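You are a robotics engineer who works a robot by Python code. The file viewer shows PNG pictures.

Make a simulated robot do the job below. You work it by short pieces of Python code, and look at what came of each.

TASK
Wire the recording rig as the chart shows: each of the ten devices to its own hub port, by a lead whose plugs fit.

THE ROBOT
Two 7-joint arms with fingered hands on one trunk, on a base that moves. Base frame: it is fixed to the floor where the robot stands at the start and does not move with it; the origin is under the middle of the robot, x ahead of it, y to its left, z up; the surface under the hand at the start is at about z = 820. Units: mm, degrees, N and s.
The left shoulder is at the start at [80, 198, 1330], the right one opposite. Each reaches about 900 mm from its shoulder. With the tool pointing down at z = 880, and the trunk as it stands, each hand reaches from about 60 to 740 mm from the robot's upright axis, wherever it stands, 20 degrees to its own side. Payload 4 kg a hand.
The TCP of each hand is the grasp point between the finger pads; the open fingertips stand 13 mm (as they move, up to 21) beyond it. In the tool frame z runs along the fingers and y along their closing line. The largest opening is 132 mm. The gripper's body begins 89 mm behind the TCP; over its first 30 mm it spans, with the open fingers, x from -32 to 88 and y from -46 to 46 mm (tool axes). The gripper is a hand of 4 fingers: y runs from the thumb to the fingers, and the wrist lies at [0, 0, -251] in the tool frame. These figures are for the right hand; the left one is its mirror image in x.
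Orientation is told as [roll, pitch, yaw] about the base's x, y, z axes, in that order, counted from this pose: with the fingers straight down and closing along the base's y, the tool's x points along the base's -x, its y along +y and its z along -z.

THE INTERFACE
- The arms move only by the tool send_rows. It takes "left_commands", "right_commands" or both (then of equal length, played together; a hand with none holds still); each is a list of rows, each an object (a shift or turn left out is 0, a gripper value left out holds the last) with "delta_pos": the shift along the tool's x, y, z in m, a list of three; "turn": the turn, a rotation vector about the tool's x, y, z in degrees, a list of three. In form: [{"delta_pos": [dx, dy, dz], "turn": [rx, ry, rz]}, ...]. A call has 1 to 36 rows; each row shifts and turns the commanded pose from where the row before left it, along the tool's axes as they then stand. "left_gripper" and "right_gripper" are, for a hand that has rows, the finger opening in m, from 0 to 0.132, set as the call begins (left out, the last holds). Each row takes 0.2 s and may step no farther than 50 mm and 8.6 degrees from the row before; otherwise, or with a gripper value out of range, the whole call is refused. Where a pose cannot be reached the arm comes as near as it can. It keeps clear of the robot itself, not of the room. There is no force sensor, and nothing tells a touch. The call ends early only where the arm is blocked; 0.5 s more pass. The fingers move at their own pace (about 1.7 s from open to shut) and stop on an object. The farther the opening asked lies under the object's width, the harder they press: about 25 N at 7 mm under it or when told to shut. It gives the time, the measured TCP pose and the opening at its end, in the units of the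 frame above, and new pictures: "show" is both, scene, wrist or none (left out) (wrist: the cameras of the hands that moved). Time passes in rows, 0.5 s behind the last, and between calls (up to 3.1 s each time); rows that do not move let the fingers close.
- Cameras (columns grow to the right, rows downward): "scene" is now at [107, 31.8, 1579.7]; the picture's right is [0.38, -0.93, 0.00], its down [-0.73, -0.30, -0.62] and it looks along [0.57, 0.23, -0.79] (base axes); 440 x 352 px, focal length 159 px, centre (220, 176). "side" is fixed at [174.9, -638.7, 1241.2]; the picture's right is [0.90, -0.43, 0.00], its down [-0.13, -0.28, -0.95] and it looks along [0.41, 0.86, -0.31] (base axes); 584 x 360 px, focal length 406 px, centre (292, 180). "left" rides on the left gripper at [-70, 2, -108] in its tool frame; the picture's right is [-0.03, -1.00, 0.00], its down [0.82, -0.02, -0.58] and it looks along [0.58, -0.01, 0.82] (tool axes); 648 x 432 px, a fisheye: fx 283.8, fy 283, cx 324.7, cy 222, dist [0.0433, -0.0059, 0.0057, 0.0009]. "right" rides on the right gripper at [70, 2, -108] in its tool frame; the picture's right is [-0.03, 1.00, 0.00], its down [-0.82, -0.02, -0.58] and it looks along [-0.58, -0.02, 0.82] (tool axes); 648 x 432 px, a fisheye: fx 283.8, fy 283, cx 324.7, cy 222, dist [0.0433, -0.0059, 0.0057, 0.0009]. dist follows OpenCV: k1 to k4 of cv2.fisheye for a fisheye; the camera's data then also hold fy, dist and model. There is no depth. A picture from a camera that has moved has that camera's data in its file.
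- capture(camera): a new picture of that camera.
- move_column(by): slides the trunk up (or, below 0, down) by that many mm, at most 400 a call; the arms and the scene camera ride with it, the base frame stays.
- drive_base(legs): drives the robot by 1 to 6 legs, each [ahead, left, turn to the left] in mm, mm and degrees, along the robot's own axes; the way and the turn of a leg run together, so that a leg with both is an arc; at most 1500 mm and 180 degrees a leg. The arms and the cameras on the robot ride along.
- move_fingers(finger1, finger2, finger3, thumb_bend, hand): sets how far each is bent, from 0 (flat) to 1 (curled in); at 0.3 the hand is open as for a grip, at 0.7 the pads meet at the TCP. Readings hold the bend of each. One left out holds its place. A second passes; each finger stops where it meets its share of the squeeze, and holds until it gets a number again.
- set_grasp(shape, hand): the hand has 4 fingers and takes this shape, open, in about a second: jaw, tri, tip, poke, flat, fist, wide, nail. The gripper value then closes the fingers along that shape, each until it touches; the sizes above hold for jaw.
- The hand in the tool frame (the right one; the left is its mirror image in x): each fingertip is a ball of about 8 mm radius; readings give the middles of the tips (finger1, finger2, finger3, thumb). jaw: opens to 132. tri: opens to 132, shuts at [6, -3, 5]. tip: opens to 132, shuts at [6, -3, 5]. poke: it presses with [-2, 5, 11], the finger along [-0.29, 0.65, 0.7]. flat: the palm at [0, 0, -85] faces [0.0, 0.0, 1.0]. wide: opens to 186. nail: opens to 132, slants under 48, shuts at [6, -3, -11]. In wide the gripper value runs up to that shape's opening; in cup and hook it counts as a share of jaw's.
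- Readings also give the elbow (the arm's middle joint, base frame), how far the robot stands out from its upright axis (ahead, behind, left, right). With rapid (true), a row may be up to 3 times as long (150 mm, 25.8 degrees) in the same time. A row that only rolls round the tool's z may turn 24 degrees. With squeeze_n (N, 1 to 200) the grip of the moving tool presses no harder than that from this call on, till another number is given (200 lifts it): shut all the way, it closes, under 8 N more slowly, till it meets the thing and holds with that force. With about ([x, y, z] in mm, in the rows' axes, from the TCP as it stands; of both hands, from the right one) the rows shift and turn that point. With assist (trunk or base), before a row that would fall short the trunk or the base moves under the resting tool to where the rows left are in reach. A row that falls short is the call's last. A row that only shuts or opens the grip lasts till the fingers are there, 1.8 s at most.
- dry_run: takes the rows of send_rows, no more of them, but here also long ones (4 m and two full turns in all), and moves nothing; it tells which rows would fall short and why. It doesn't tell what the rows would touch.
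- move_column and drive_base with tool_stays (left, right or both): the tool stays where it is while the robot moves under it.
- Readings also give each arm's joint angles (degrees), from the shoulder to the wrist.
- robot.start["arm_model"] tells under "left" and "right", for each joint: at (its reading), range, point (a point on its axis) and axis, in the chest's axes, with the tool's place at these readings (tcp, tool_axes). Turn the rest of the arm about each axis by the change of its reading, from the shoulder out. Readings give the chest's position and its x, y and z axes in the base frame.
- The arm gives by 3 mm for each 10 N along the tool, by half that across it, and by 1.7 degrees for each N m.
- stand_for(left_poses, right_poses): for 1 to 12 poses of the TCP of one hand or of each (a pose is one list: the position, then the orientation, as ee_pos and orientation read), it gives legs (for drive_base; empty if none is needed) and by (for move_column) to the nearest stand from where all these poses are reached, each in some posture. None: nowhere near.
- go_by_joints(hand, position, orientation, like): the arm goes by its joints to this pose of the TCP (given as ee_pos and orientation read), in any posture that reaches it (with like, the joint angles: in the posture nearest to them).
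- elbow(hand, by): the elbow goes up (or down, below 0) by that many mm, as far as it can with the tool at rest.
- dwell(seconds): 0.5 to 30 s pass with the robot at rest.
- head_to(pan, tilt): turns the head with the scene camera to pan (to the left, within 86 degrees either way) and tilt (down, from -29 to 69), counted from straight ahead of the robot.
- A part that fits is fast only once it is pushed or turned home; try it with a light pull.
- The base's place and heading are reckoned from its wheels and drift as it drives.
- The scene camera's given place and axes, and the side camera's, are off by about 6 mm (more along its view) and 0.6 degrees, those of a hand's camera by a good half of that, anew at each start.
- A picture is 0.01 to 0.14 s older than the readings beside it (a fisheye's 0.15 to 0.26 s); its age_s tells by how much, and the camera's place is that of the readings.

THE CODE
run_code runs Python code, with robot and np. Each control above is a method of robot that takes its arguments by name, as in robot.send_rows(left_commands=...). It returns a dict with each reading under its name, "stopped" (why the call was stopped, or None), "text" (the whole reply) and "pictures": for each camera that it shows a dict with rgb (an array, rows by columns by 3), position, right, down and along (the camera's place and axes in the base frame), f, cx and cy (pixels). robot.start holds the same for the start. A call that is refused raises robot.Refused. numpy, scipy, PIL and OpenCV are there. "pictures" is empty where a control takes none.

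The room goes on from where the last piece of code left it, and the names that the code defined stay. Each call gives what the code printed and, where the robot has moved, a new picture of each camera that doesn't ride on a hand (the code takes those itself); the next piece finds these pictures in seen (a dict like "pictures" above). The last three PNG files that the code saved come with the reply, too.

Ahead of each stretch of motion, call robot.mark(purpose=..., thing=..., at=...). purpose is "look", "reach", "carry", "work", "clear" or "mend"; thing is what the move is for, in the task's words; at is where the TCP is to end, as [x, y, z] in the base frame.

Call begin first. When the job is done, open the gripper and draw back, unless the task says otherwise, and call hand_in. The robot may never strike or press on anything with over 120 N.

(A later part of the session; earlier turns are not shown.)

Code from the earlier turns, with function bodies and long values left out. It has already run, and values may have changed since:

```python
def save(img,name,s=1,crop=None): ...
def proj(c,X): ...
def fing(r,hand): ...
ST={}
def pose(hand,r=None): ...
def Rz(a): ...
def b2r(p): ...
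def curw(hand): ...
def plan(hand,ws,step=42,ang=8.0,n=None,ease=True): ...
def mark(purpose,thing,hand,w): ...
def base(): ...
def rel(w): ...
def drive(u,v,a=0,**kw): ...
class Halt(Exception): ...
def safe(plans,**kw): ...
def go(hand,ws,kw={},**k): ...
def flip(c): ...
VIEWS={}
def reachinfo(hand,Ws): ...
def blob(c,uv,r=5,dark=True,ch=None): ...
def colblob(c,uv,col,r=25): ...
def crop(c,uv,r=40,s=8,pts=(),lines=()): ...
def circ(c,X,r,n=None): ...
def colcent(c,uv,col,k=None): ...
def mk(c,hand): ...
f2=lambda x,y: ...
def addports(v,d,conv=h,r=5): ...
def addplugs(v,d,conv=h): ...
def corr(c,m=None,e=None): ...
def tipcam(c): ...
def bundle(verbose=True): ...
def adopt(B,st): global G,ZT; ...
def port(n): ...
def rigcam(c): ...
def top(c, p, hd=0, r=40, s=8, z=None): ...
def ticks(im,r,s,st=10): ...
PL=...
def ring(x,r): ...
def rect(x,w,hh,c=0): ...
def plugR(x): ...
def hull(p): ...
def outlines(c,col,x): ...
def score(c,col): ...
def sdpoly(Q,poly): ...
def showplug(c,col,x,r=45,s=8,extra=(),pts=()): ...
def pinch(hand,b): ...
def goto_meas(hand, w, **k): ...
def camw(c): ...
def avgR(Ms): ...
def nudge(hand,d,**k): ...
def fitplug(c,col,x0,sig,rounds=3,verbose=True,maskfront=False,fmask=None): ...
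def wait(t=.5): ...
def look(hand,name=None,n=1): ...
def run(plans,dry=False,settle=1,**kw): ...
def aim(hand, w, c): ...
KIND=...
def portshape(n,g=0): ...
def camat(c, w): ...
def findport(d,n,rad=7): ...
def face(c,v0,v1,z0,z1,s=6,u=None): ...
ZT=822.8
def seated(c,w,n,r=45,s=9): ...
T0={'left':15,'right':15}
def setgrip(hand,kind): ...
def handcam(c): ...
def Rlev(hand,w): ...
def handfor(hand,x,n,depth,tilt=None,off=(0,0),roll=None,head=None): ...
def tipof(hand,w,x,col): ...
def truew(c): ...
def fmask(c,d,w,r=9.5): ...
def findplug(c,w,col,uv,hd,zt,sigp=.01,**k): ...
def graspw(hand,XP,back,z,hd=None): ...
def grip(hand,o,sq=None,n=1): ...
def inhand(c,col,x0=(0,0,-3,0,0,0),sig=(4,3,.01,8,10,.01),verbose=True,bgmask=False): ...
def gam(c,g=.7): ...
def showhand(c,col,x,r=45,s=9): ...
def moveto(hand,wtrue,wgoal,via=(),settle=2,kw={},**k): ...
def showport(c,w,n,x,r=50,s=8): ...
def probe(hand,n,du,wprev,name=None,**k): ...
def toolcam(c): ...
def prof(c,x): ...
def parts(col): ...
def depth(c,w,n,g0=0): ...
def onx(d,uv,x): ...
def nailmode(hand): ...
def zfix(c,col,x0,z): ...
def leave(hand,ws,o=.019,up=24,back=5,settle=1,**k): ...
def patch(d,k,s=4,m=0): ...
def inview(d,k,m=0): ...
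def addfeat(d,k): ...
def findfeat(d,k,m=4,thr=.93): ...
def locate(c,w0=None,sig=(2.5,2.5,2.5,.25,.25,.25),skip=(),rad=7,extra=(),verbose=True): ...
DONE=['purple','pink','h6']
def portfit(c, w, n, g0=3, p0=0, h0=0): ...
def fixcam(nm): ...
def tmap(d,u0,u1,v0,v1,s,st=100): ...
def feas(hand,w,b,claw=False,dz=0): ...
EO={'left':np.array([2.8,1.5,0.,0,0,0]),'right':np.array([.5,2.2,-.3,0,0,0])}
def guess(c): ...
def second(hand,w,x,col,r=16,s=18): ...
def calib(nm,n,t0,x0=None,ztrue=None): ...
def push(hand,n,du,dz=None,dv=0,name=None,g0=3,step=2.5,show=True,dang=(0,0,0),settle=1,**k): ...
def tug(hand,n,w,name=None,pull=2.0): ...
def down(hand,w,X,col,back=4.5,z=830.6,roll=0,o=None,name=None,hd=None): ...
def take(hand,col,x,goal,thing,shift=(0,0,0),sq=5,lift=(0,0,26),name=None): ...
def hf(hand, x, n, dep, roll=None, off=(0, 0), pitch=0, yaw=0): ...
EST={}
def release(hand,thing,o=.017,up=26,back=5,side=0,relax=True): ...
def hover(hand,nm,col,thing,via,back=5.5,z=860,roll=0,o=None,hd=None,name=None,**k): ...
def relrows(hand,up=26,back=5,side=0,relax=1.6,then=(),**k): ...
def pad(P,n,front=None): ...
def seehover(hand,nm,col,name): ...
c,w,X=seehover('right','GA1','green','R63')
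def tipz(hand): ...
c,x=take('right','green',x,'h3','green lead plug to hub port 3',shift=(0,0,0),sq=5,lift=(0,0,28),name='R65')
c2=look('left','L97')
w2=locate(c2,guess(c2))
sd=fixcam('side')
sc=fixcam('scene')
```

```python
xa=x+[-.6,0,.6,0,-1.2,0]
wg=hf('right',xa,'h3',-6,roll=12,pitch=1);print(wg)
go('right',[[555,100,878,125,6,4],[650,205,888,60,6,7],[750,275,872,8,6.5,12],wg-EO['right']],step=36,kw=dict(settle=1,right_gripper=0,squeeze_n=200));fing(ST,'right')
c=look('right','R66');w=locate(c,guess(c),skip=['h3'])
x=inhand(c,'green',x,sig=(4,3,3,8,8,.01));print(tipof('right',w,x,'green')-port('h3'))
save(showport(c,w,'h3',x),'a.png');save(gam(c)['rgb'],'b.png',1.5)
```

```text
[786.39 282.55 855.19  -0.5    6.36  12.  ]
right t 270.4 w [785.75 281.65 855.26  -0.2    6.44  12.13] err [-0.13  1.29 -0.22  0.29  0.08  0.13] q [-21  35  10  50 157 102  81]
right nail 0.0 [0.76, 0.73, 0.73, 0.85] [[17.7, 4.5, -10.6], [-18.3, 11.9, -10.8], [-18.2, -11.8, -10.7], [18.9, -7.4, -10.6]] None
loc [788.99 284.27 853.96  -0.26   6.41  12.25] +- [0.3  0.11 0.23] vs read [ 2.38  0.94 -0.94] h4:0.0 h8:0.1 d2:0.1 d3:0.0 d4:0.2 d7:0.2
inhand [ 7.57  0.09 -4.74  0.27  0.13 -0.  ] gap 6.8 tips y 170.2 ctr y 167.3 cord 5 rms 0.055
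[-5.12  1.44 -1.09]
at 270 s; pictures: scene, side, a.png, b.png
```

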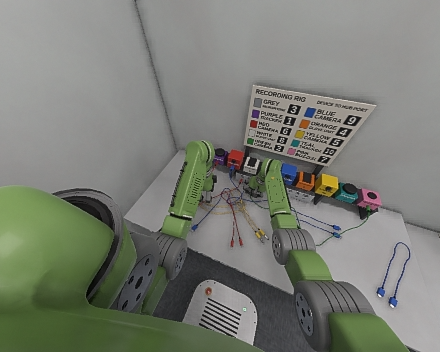

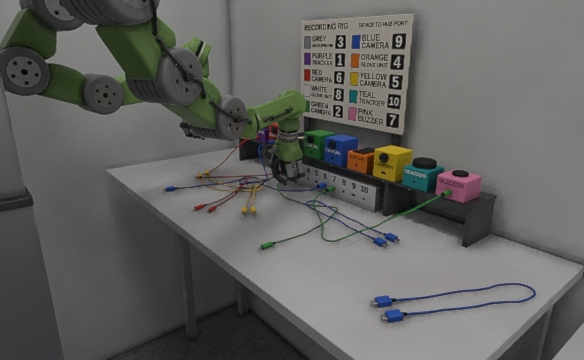

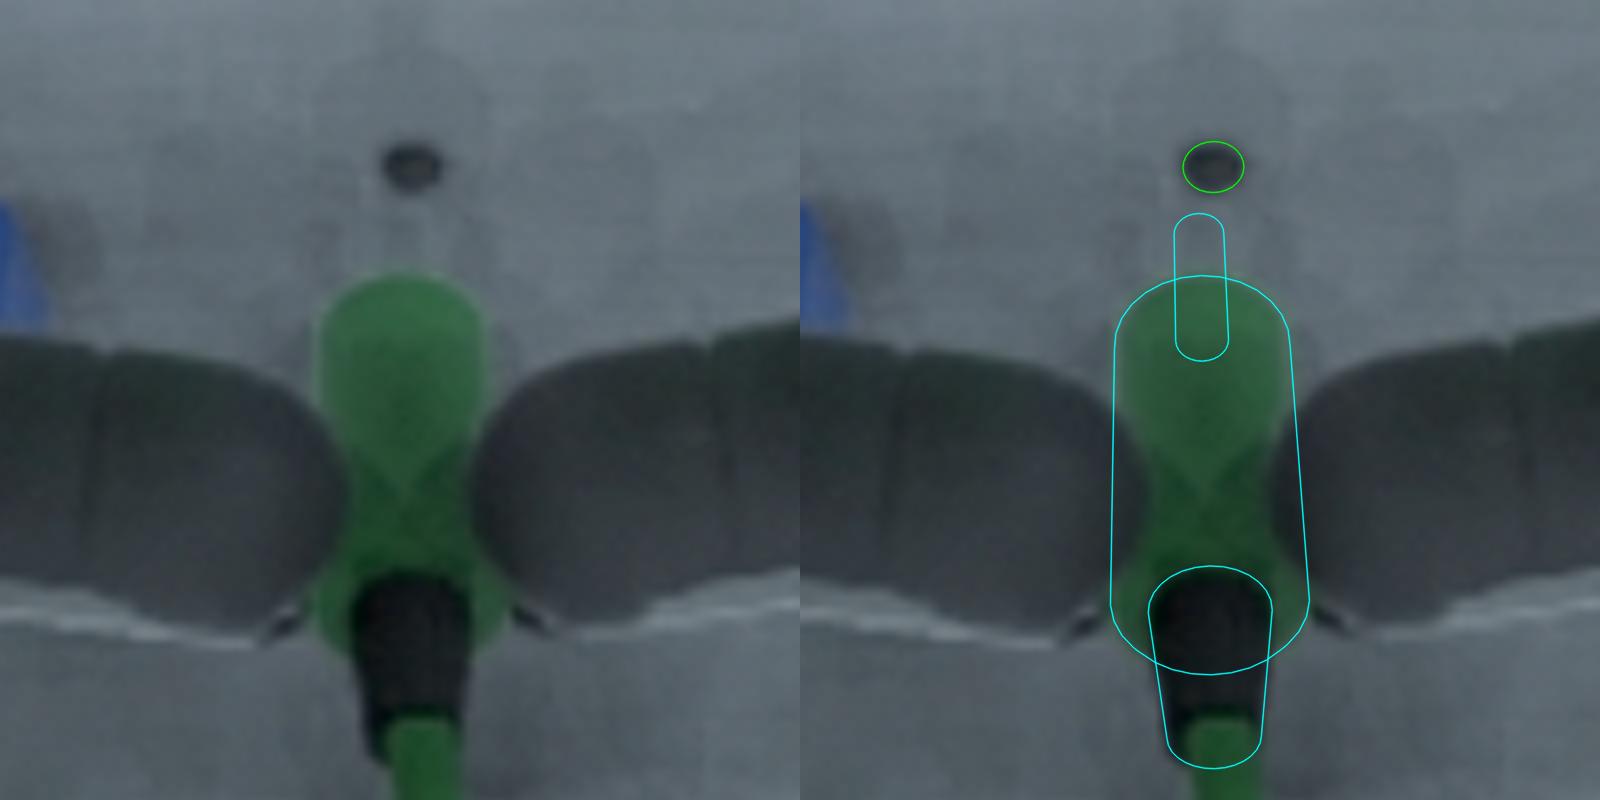

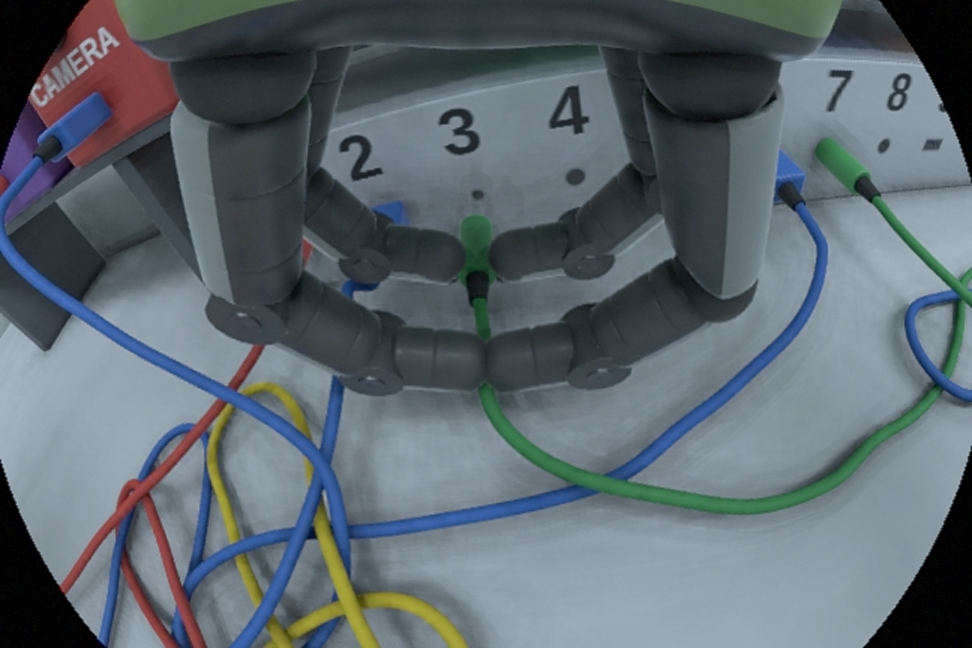

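```python
def enter(hand,n,w,x,dep,roll=None,name=None,pb=.6,off=(0,0),pitch=0,thing=None,pre=-2.5,setEO=True):
    col=KIND[n];xa=x-[0,0,0,0,pb,0]
    if setEO: EO[hand][:3]=(w-curw(hand))[:3];print('EO',EO[hand][:3])
    wg=hf(hand,xa,n,dep,roll=roll,off=off,pitch=pitch);w1=hf(hand,xa,n,pre,roll=roll,off=off,pitch=pitch)
    if thing: mark('work',thing,hand,hf(hand,xa,n,PL[col]['tl'],roll=roll))
    moveto(hand,w,wg,via=[w1],step=3.5,ang=3,settle=1)
    c=look(hand,name);w=locate(c,guess(c),skip=[n],verbose=False);X=portfit(c,w,n,PL[col]['tl']-dep)
    print('w',w,'goal',wg,'give',(w-curw(hand)-EO[hand])[:3])
    x2=inhand(c,col,x,sig=(4,3,3,8,8,5 if col=='blue' else .01));print('tip',tipof(hand,w,x2,col)-port(n))
    save(showport(c,w,n,x2),'a.png');return c,w,X,x2
c,w,X,x2=enter('right','h3',w,x,5,roll=12,name='R67',off=(0,.3),pitch=.5,thing='green lead plug into hub port 3')
```

```text
EO [ 3.1   3.92 -1.53]
right t 271.8 w [796.42 279.78 855.09  -0.25   6.85  11.82] err [ 0.45  0.89 -1.77  0.15 -0.03  0.07] q [-21  37   8  48 158 100  81]
h3 gap 8.9 off [0.18 0.07] yaw,pitch,roll [-0.3  3.1 -0. ]
w [798.02 282.87 855.12  -0.3    6.89  11.9 ] goal [799.07 282.8  855.33  -0.17   6.92  12.  ] give [-1.05  0.07 -0.21]
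inhand [ 8.63  0.22 -5.67  0.12  2.05 -0.  ] gap 6.9 tips y 170.5 ctr y 167.4 cord 3 rms 0.057
tip [ 4.99 -0.02  0.35]
at 272 s; pictures: scene, side, a.png
```

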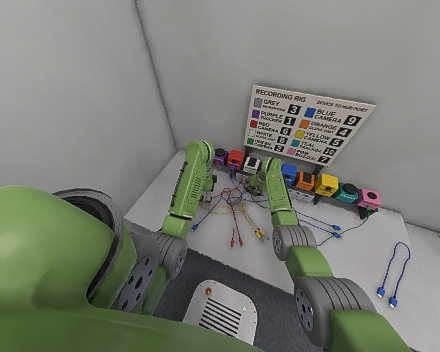

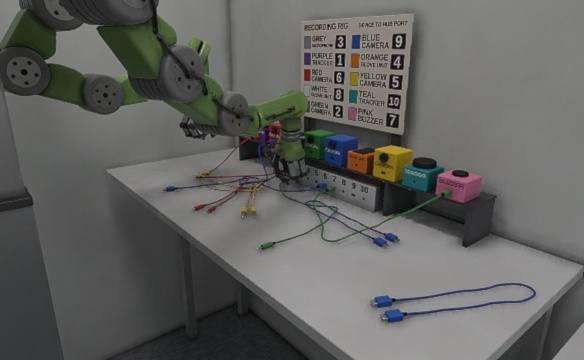

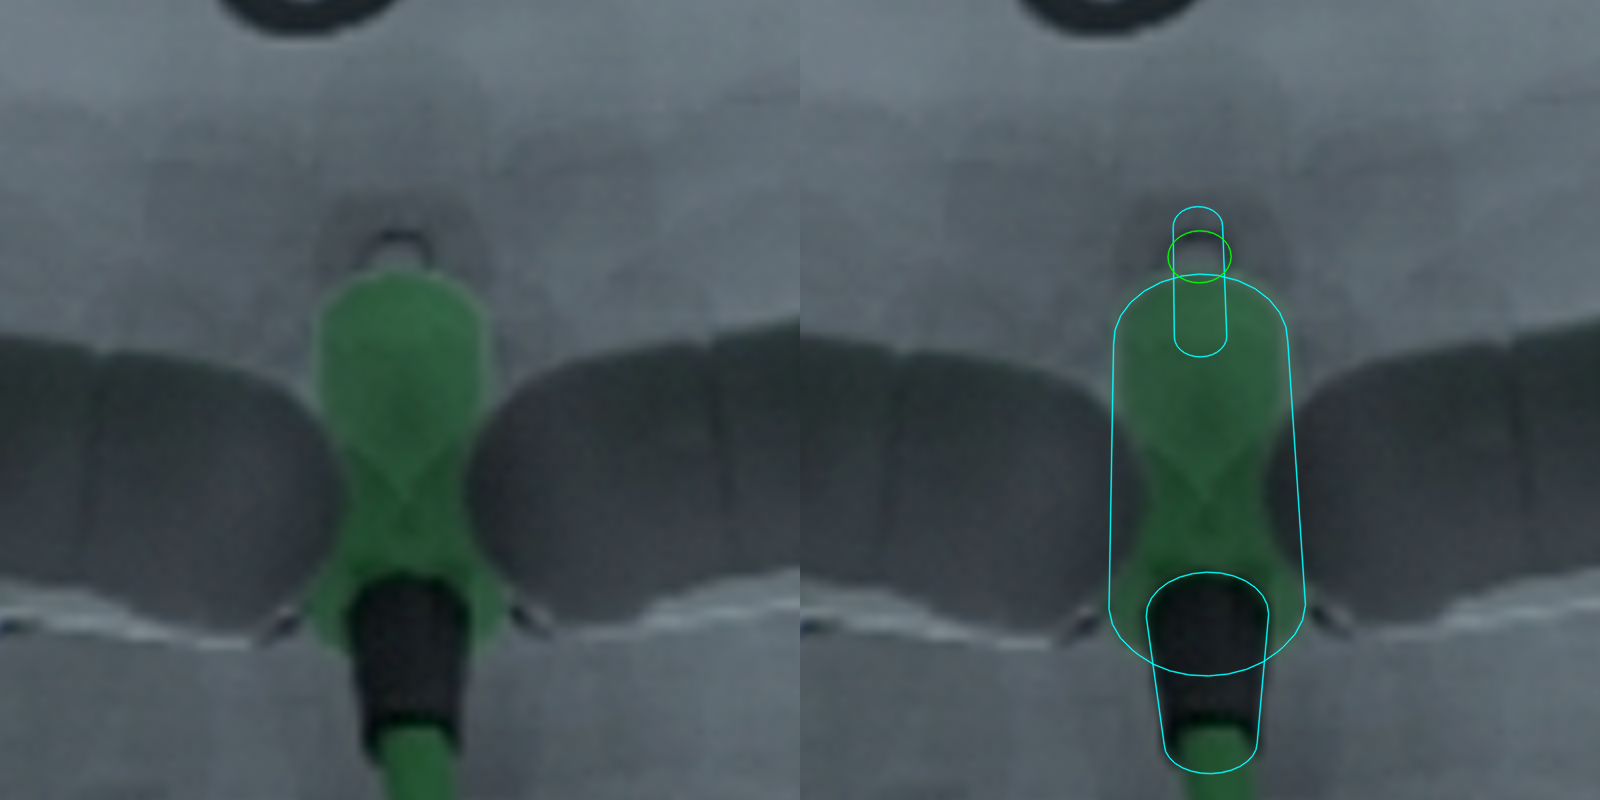

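```python
c,w,X=push('right','h3',14.5,dz=3.6,name='R68',g0=0,dang=(0,-.7,0))
save(gam(c)['rgb'],'b.png',1.5)
```

```text
right t 273.6 w [805.82 281.54 857.47  -0.3    5.72  11.74] err [-4.65  2.65 -2.98  0.11 -0.45 -0.  ] q [-20  43   6  43 159  98  81]
h3 gap 0.5 off [0.23 0.01] yaw,pitch,roll [-0.9  1.8 -0. ]
w [807.31 283.32 856.08  -0.22   5.87  11.75] give [-6.3  0.5 -2.8] ['h8', 'd3', 'd4', 'd7'] [ 12.9 -10.7]
at 274 s; pictures: scene, side, a.png, b.png
```

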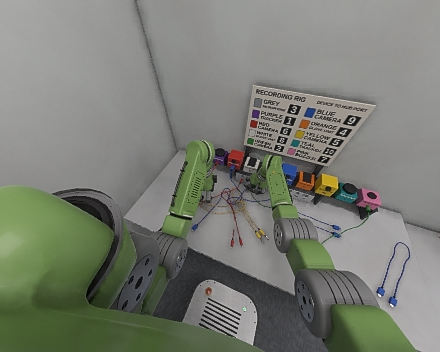

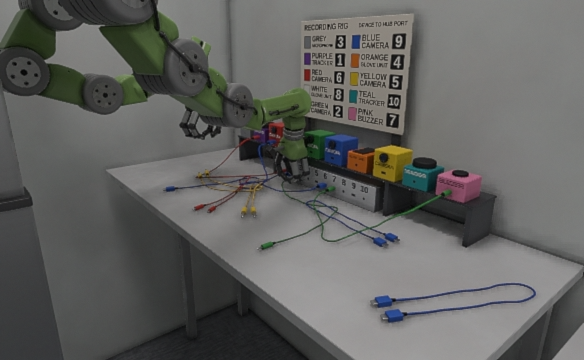

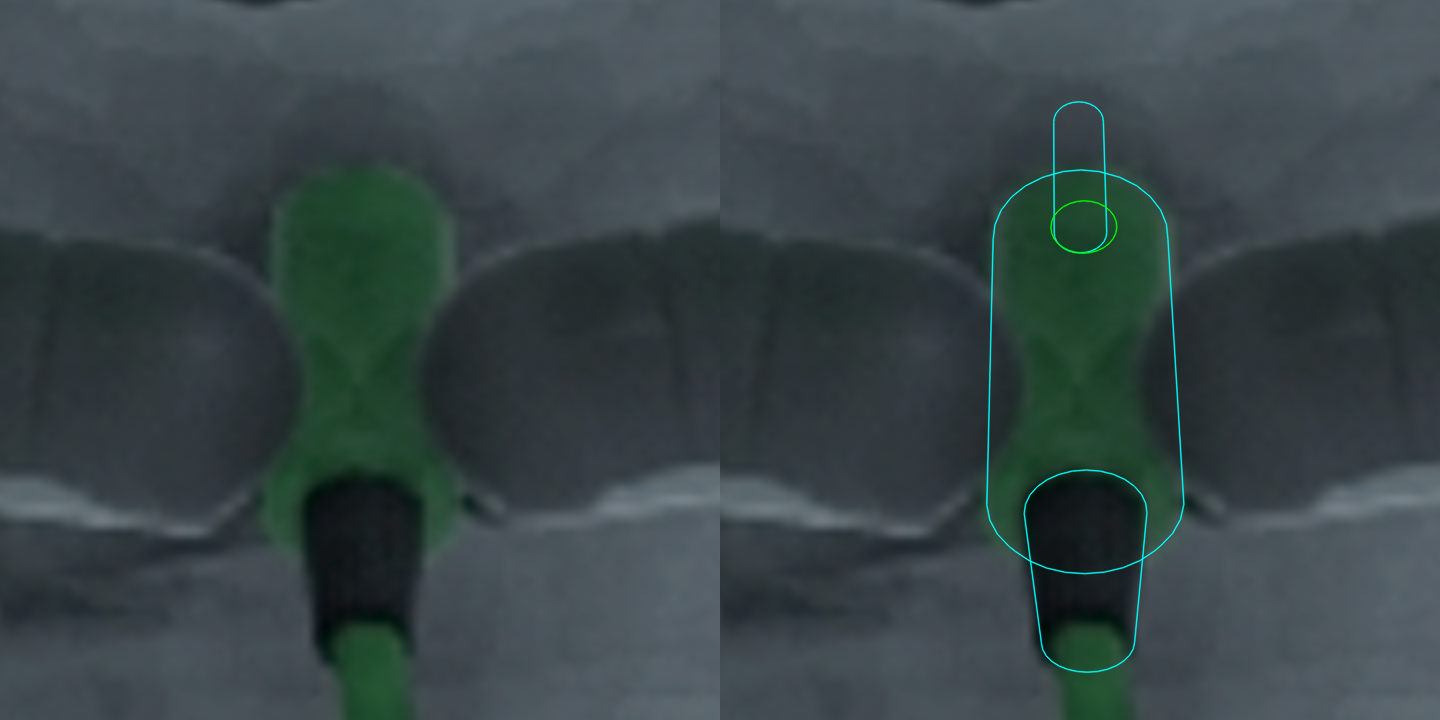

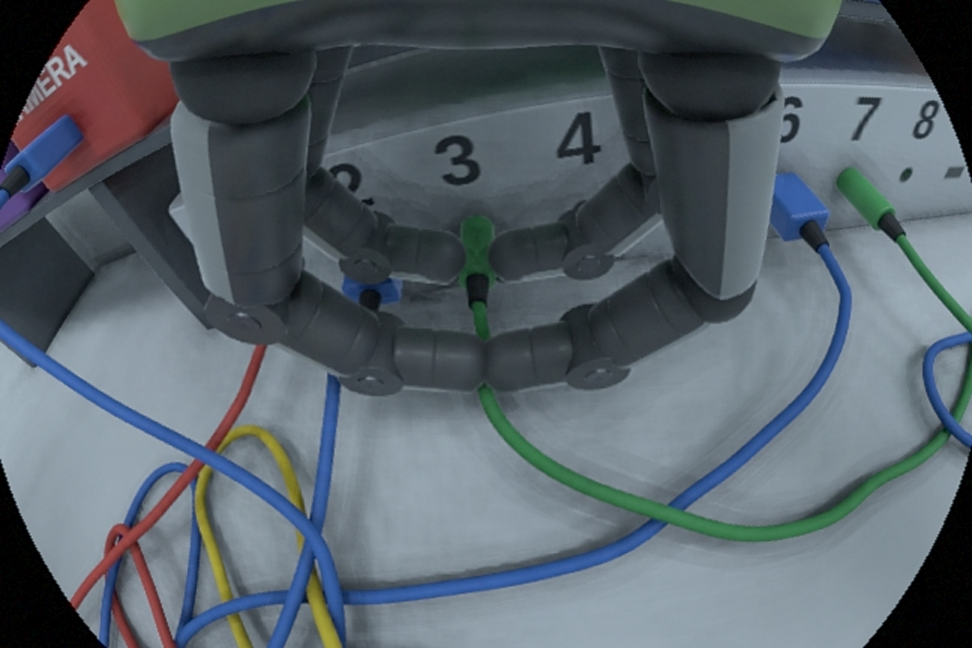

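```python
def finish(hand,n,w,du=2.5,dz=1.0,dv=0,names=(None,None),lim=-.2,pull=2.0,force=False):
    w_=w.copy();c,w,X=push(hand,n,du,dz=dz,dv=dv,name=names[0],g0=0,settle=0);gap=G[1]-X[0]-13;print('advanced',(w-w_)[:3].round(2))
    if gap<lim or w[0]-w_[0]<.6 or force:
        c,w,X=tug(hand,n,w,names[1],pull);save(showplug(gam(camat(c,w)),KIND[n],X,45,8),'a.png')
    return c,w,X
c,w,X=finish('right','h3',w,dv=-.4,names=('R69','R70'))
```

```text
right t 274.5 w [805.96 280.4  857.07  -0.2    5.72  11.74] err [-7.01  1.92 -4.38  0.21 -0.45 -0.  ] q [-20  44   5  42 159  97  81]
h3 gap -0.6 off [0.04 0.  ] yaw,pitch,roll [-0.8  0.2 -0. ]
w [809.06 283.   857.06  -0.23   5.79  11.76] give [-7.   0.6 -2.9] ['h8', 'd3', 'd4', 'd7'] [ 12.9 -10.7]
advanced [ 1.75 -0.32  0.99]
right t 275.3 w [805.7  280.   857.18   0.14   6.43  11.63] err [ 1.74  1.51 -0.61  0.55  0.26 -0.12] q [-20  41   7  44 159  98  81]
h3 gap -0.9 off [0.22 0.  ] yaw,pitch,roll [ 0.   0.8 -0. ]
tug: hand moved [-0.12 -0.41 -0.01] give [1.9 0.2 0.8]
at 275 s; pictures: scene, side, a.png
```

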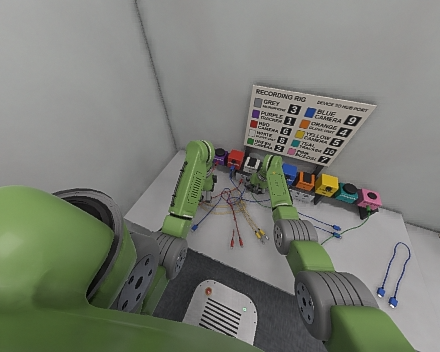

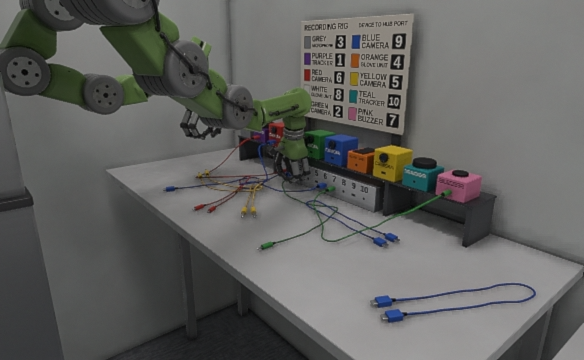

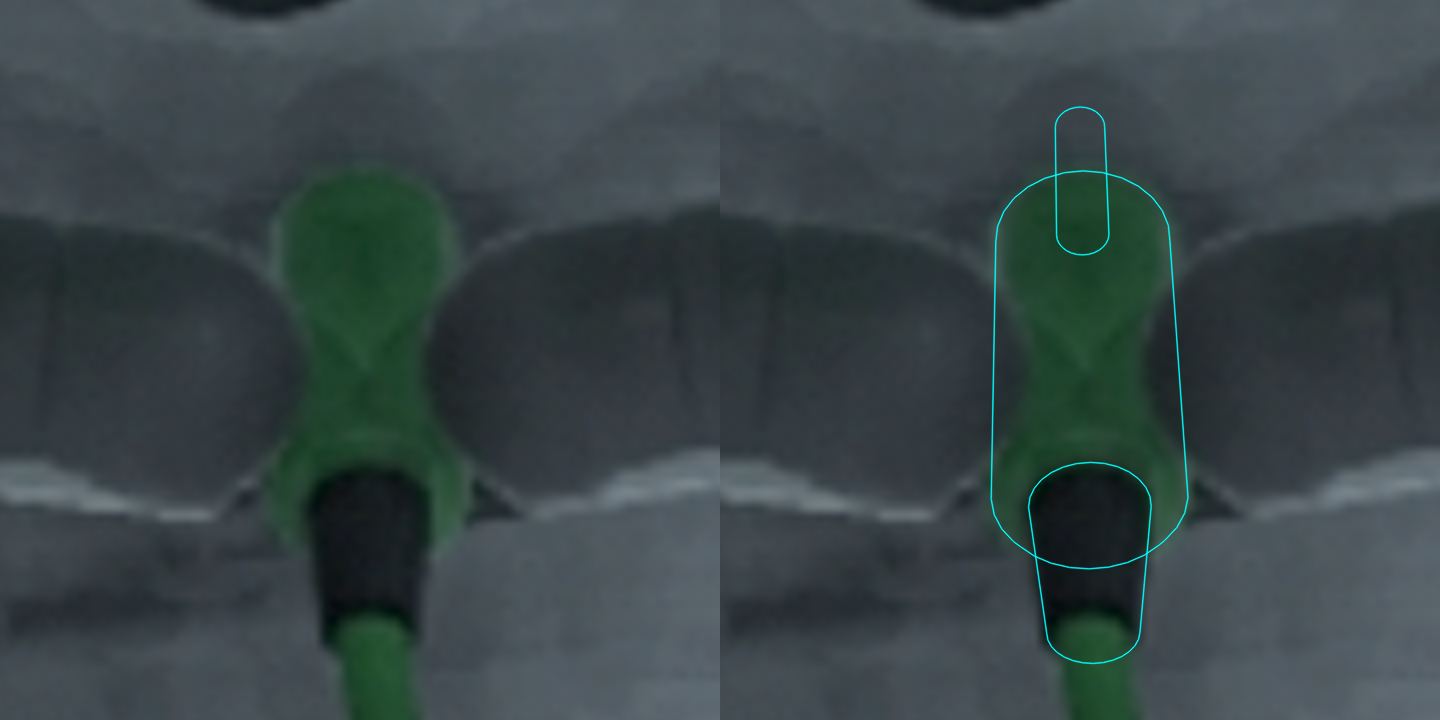

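```python
DONE.append('h3');EO['right'][:3]=[1.5,2.8,-1];EO['left'][:3]=[1.5,1.5,-1.5]
T0['left']=4
EST['GA2'][3]=EST['GA2'][3]-360 if EST['GA2'][3]>0 else EST['GA2'][3]
# refresh GA2 from the picture taken while lifting its twin
v=VIEWS['R63'];Xg=findplug(v,guess(v) if False else camw(v)+[0,0,0,0,0,0],'green',EST['GA2'][:3],182,ZT,verbose=False);print(Xg)
wg=graspw('left',EST['GA2'],6,860)
PR=relrows('right',up=28,back=6,relax=1.6,then=[[760,225,925,0,5,5],[640,-60,985,5,2,0],[540,-320,990,20,0,0]],step=42)
PLf=plan('left',[[560,250,950,-120,3,0],[520,60,895,-168,4,0],wg-EO['left']])
n=len(PR)+6;print(len(PR),len(PLf),feas('left',wg,base()[0]))
mark('reach','green lead plug for the grey microphone','left',np.r_[wg[:2],831,wg[3:]])
safe({'left':pad(PLf,n,curw('left')),'right':pad(PR,n)},left_gripper=.019,right_gripper=.017,settle=1)
c,w,X=seehover('left','GA2','green','L98')
```

```text
[507.1   -3.12 828.6  183.93  -0.     0.  ]
23 15 (np.float64(580.3991406218607), np.float64(-53.34712608229181), np.float64(-75.09280071529336))
left t 281.8 w [ 509.56   -2.63  861.16 -177.56    4.1     0.1 ] err [ 1.54  1.22 -0.34 -0.12  0.1   0.1 ] q [-54  21  40  31 145 115 -72]
right t 281.8 w [ 540.57 -319.56  989.34   20.14   -0.2     0.1 ] err [ 0.57  0.44 -0.66  0.14 -0.2   0.1 ] q [ 51  -2  73  41 120 147 -40]
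no landmarks
plug [ 492.16   -4.7   828.6  -179.12   -0.     -0.  ] +- [0.06 0.03 0.01 0.14 0.01 0.01] rms 0.108
GA2 [ 492.16   -4.7   828.6  -179.12   -0.     -0.  ] moved [-11.36  -2.08]
at 282 s; pictures: scene, side, a.png, b.png
```

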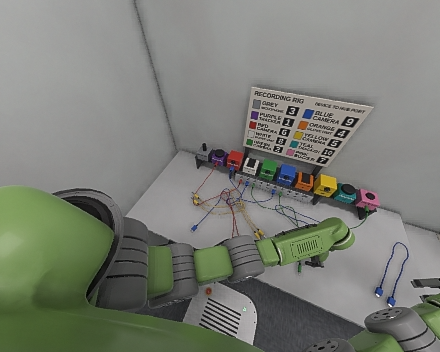

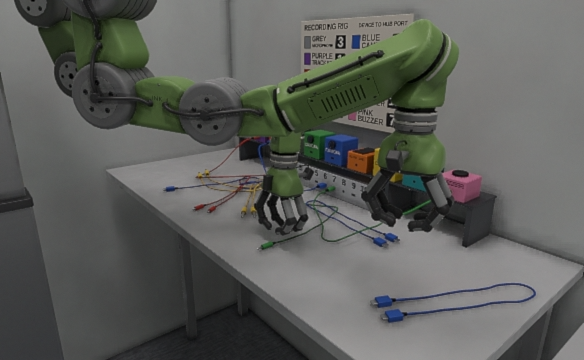

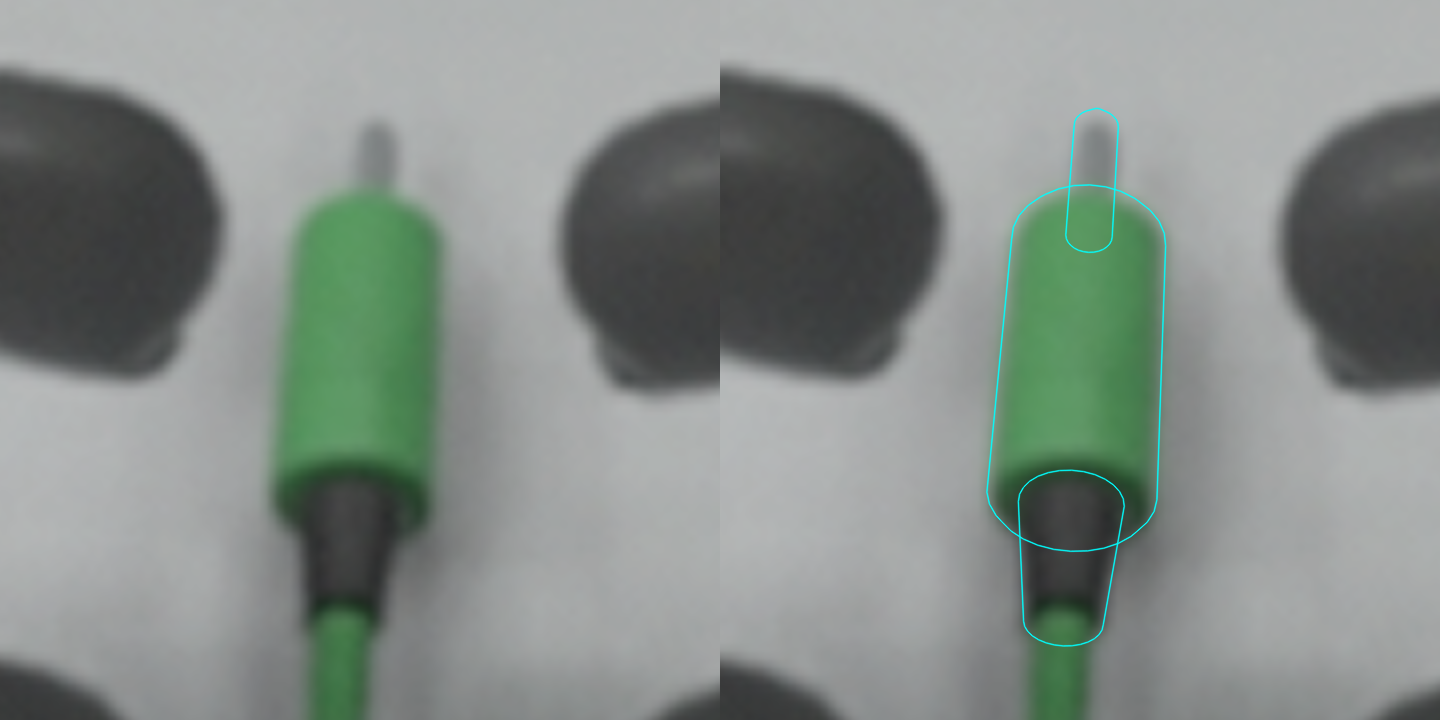

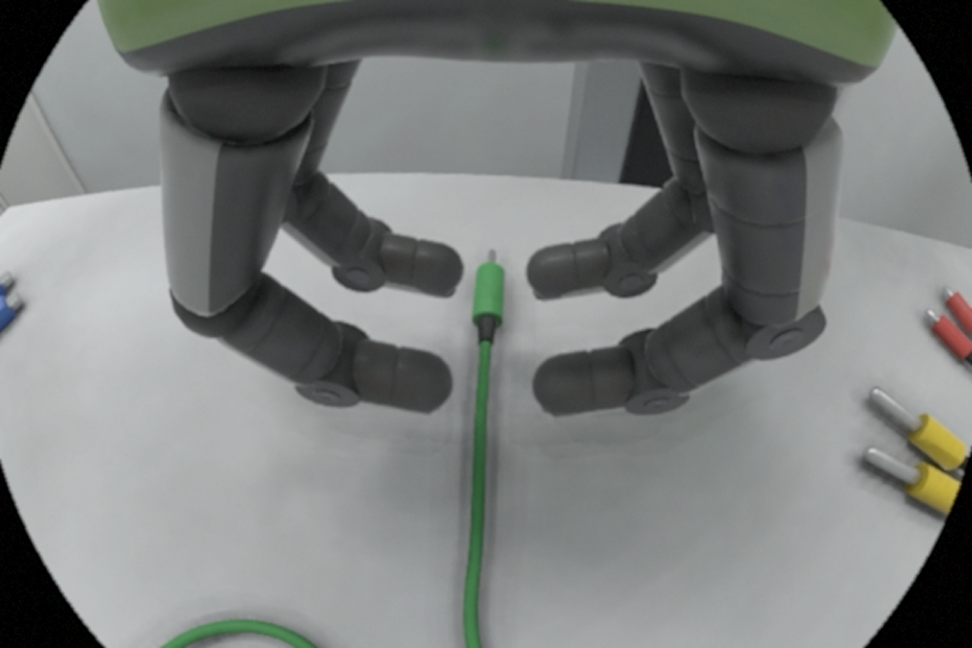

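```python
def refit(c,w,col,X):
    d=camat(c,w);X2=fitplug(d,col,X,[5,5,4,20,.01,.01],fmask=fmask(c,d,w));return X2
X2=refit(c,w,'green',X)
zt=np.clip(X2[2]-5.8,ZT-3,ZT);zt=(zt+ZT-1.5)/2;X=findplug(c,w,'green',X[:3],X[3],zt);print(zt,w)
c,x=down('left',w,X,'green',back=6,z=zt+7.2,name='L99');fing(ST,'left');tipz('left')
```

```text
plug [ 485.29   -5.08  820.98 -179.08   -0.     -0.  ] +- [0.38 0.04 0.43 0.16 0.01 0.01] rms 0.102
plug [ 490.21   -4.84  826.35 -179.01   -0.     -0.  ] +- [0.07 0.03 0.01 0.15 0.01 0.01] rms 0.1
820.55 [ 510.64   -2.    859.81 -177.48    4.04    0.06]
left t 283.1 w [ 496.53   -8.05  830.99 -178.76    4.2     0.1 ] err [ 2.95 -1.46  1.55  0.21  0.24  0.16] q [-55  22  35  31 148 109 -69]
inhand [ 7.94 -1.54 -6.16 -0.14  4.94 -0.  ] gap 17.9 tips y 181.3 ctr y 177.9 cord -1 rms 0.074
left nail 17.5 [0.7, 0.7, 0.7, 0.54] [[-17.6, 17.5, -11.6], [17.8, 16.9, -10.8], [17.3, -16.5, -11.1], [-17.7, -17.6, -10.9]] None
tip z [828.9, 830.7, 831.1, 828.3]
at 283 s; pictures: scene, side, a.png, b.png
```

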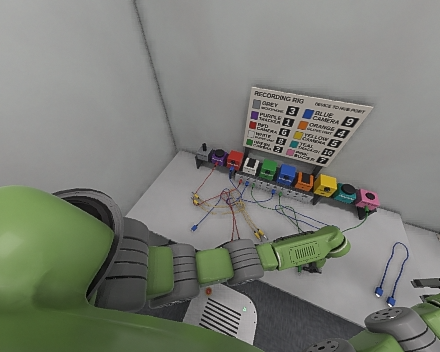

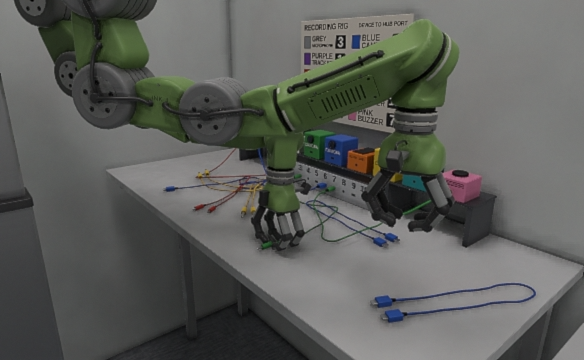

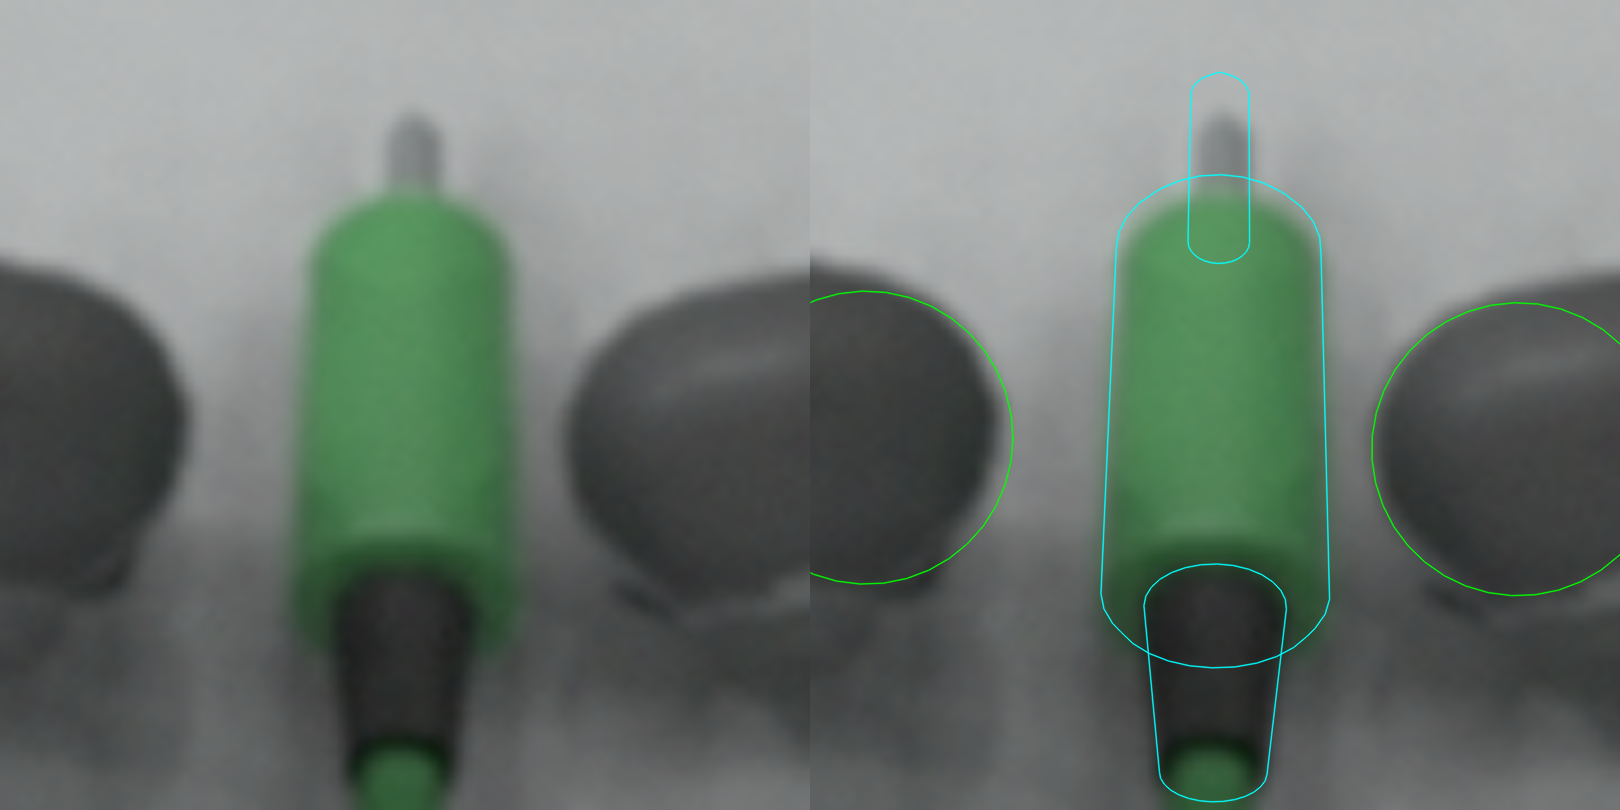

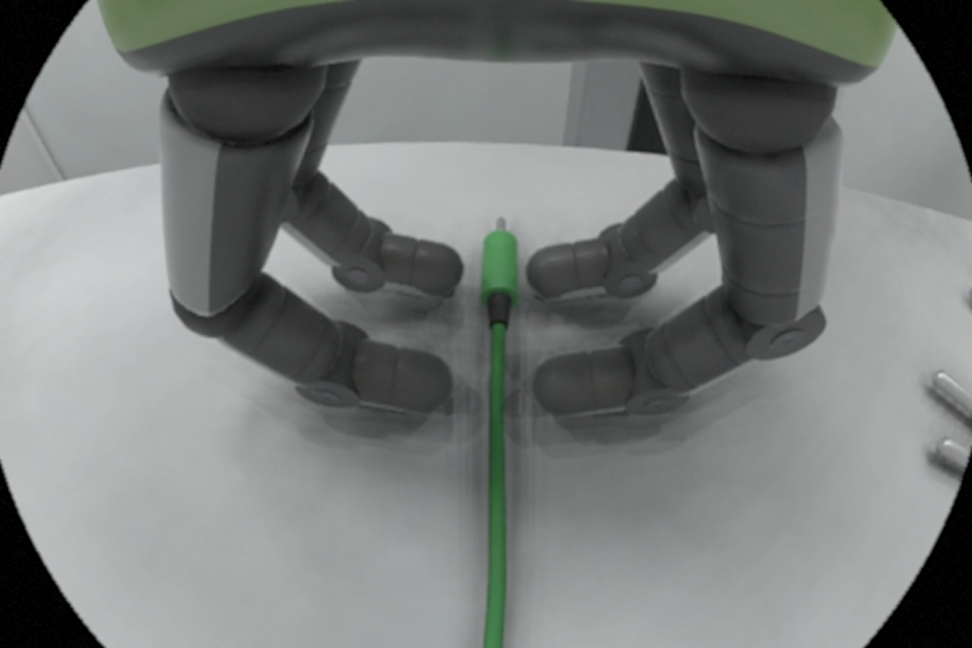

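```python
def take(hand,col,x,goal,thing,shift=(0,0,0),dtilt=0,sq=5,lift=(0,0,26),name=None):
    w0=curw(hand);w1=w0+np.r_[Rz(w0[3])@np.array(shift,float),0,dtilt,0];T0[hand]+=dtilt
    if np.abs(shift).max()>0 or dtilt: safe({hand:np.array([w1])},settle=0)
    safe({hand:np.array([w1])},settle=0,squeeze_n=sq,**{hand+'_gripper':0});fing(ST,hand)
    mark('carry',thing,hand,handfor(hand,x,goal,-8))
    go(hand,[w1+np.r_[lift,0,0,0]],step=8,kw=dict(settle=0));fing(ST,hand)
    c=look(hand,name);x=inhand(c,col,x,sig=(4,3,3,8,8,5 if col=='blue' else .01));save(showhand(c,col,x),'a.png');save(gam(c)['rgb'],'b.png',1.5);return c,x
c,x=take('left','green',np.array([6.5,0,-3.5,0,0,0]),'grey','green lead plug to the grey microphone',shift=(0,-.8,-1),dtilt=-2,sq=5,lift=(0,0,28),name='L100')
```

```text
left t 283.7 w [ 495.25   -7.03  830.06 -178.76    1.8     0.2 ] err [ 1.68 -1.24  1.62  0.21 -0.16  0.26] q [-56  20  36  33 147 109 -68]
left t 284.4 w [ 495.47   -6.98  829.66 -178.76    1.8     0.2 ] err [ 1.9  -1.19  1.22  0.21 -0.16  0.26] q [-56  20  36  33 147 108 -68]
left nail 8.8 [0.73, 0.73, 0.72, 0.59] [[-18.0, 10.7, -11.6], [17.5, 11.9, -10.2], [18.9, -12.4, -11.3], [-18.6, -10.7, -10.8]] None
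left t 285.9 w [ 494.22   -5.04  855.19 -178.76    1.9     0.1 ] err [ 0.65  0.75 -1.25  0.21 -0.06  0.16] q [-56  17  41  34 144 114 -71]
left nail 0.0 [0.75, 0.76, 0.75, 0.61] [[-17.9, 5.7, -10.4], [18.0, 6.9, -12.8], [18.5, -7.6, -13.2], [-18.5, -8.4, -9.6]] None
inhand [-10.7   -0.75  16.05   3.01  15.28   0.  ] gap -2.0 tips y 178.6 ctr y 171.8 cord -0 rms 0.326
at 286 s; pictures: scene, side, a.png, b.png
```

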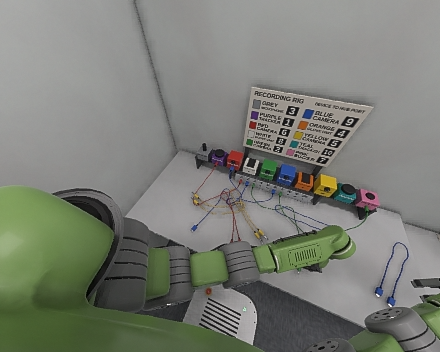

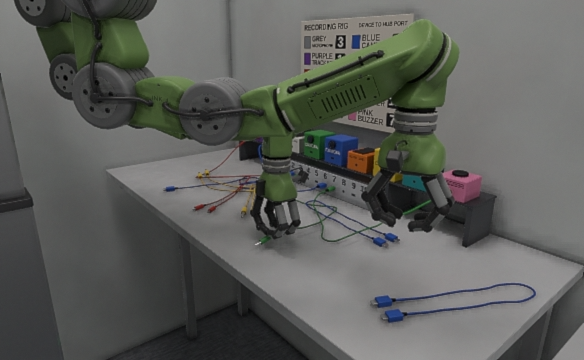

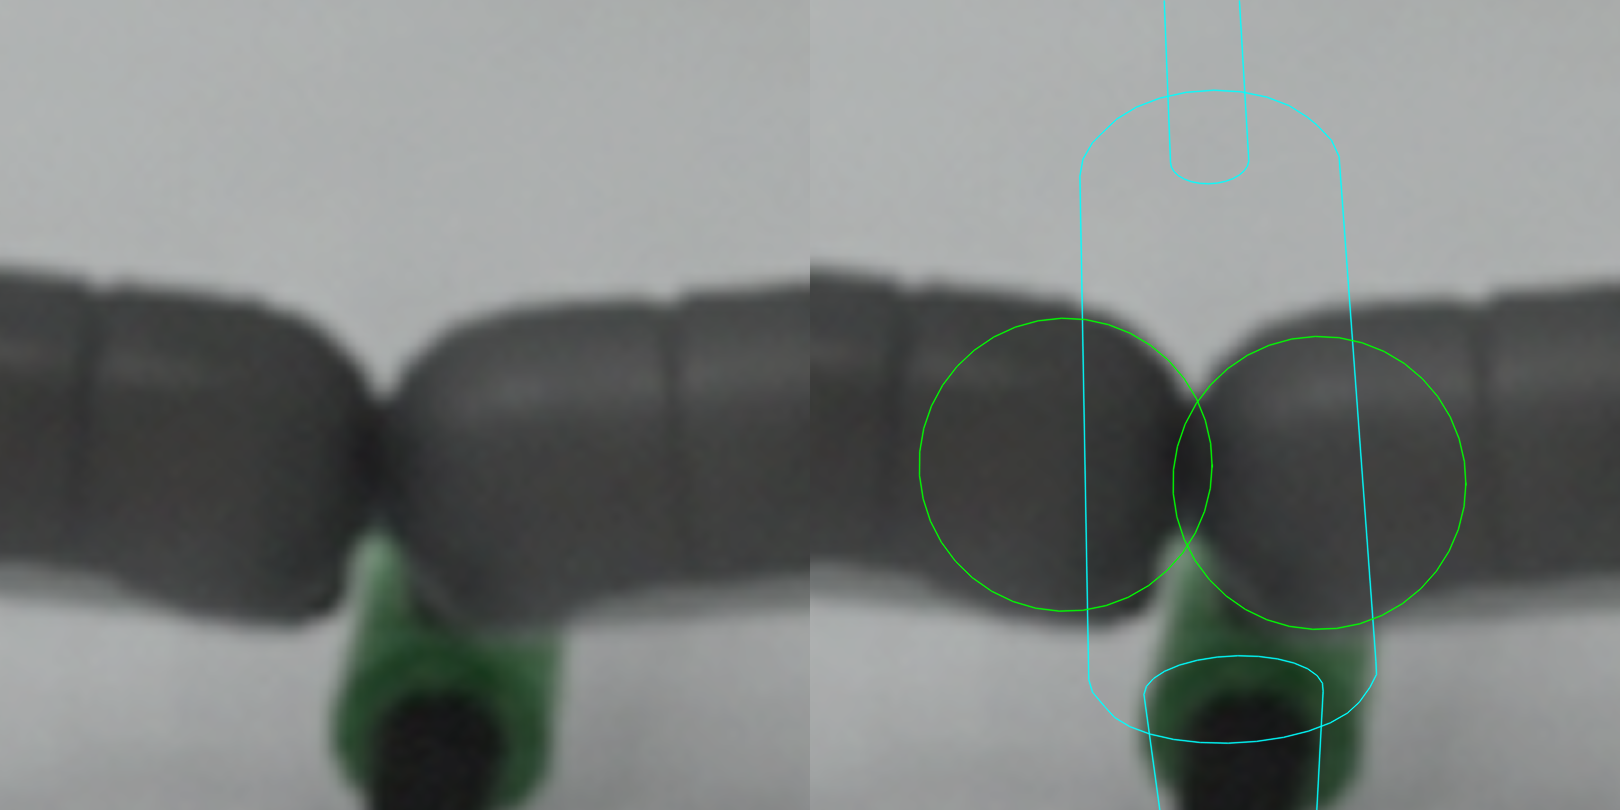

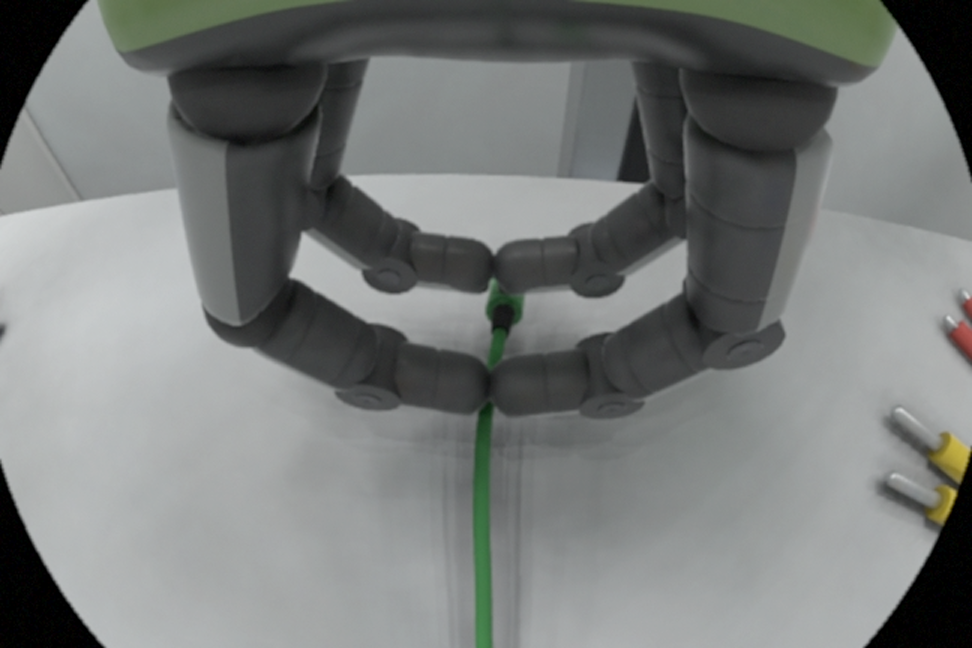

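```python
mark('mend','green lead plug for the grey microphone','left',[494,-5,828,-179,2,0])
w0=curw('left')
safe({'left':np.array([w0+[0,0,-6,0,0,0],w0+[0,0,-11,0,0,0]])},settle=0)
safe({'left':np.array([w0+[0,0,-12,0,0,0],w0+[0,0,-13,0,0,0],w0+[0,0,-13.5,0,0,0]])},settle=1,left_gripper=.021)
c=look('left','L101');x=inhand(c,'green',[7,0,-17,0,0,0],sig=(6,4,3,12,.01,.01));fing(ST,'left');tipz('left')
save(showhand(c,'green',x),'a.png');save(gam(c)['rgb'],'b.png',1.5)
```

```text
left t 286.9 w [ 494.91   -4.8   845.42 -178.76    2.      0.1 ] err [ 1.34  1.   -0.02  0.21  0.04  0.16] q [-56  18  39  34 145 112 -70]
left t 288.2 w [ 495.36   -5.42  842.09 -178.76    1.9     0.1 ] err [ 1.79  0.37 -0.85  0.21 -0.06  0.16] q [-56  19  38  34 145 112 -70]
inhand [  7.95  -3.9  -15.76  -2.79   0.    -0.  ] gap 20.3 tips y 181.8 ctr y 190.4 cord -2 rms 0.076
left nail 20.8 [0.69, 0.69, 0.69, 0.53] [[-18.1, 18.6, -11.7], [17.4, 17.8, -10.8], [18.6, -19.9, -11.2], [-18.0, -19.2, -11.4]] None
tip z [841.6, 841.8, 842.3, 841.3]
at 288 s; pictures: scene, side, a.png, b.png
```

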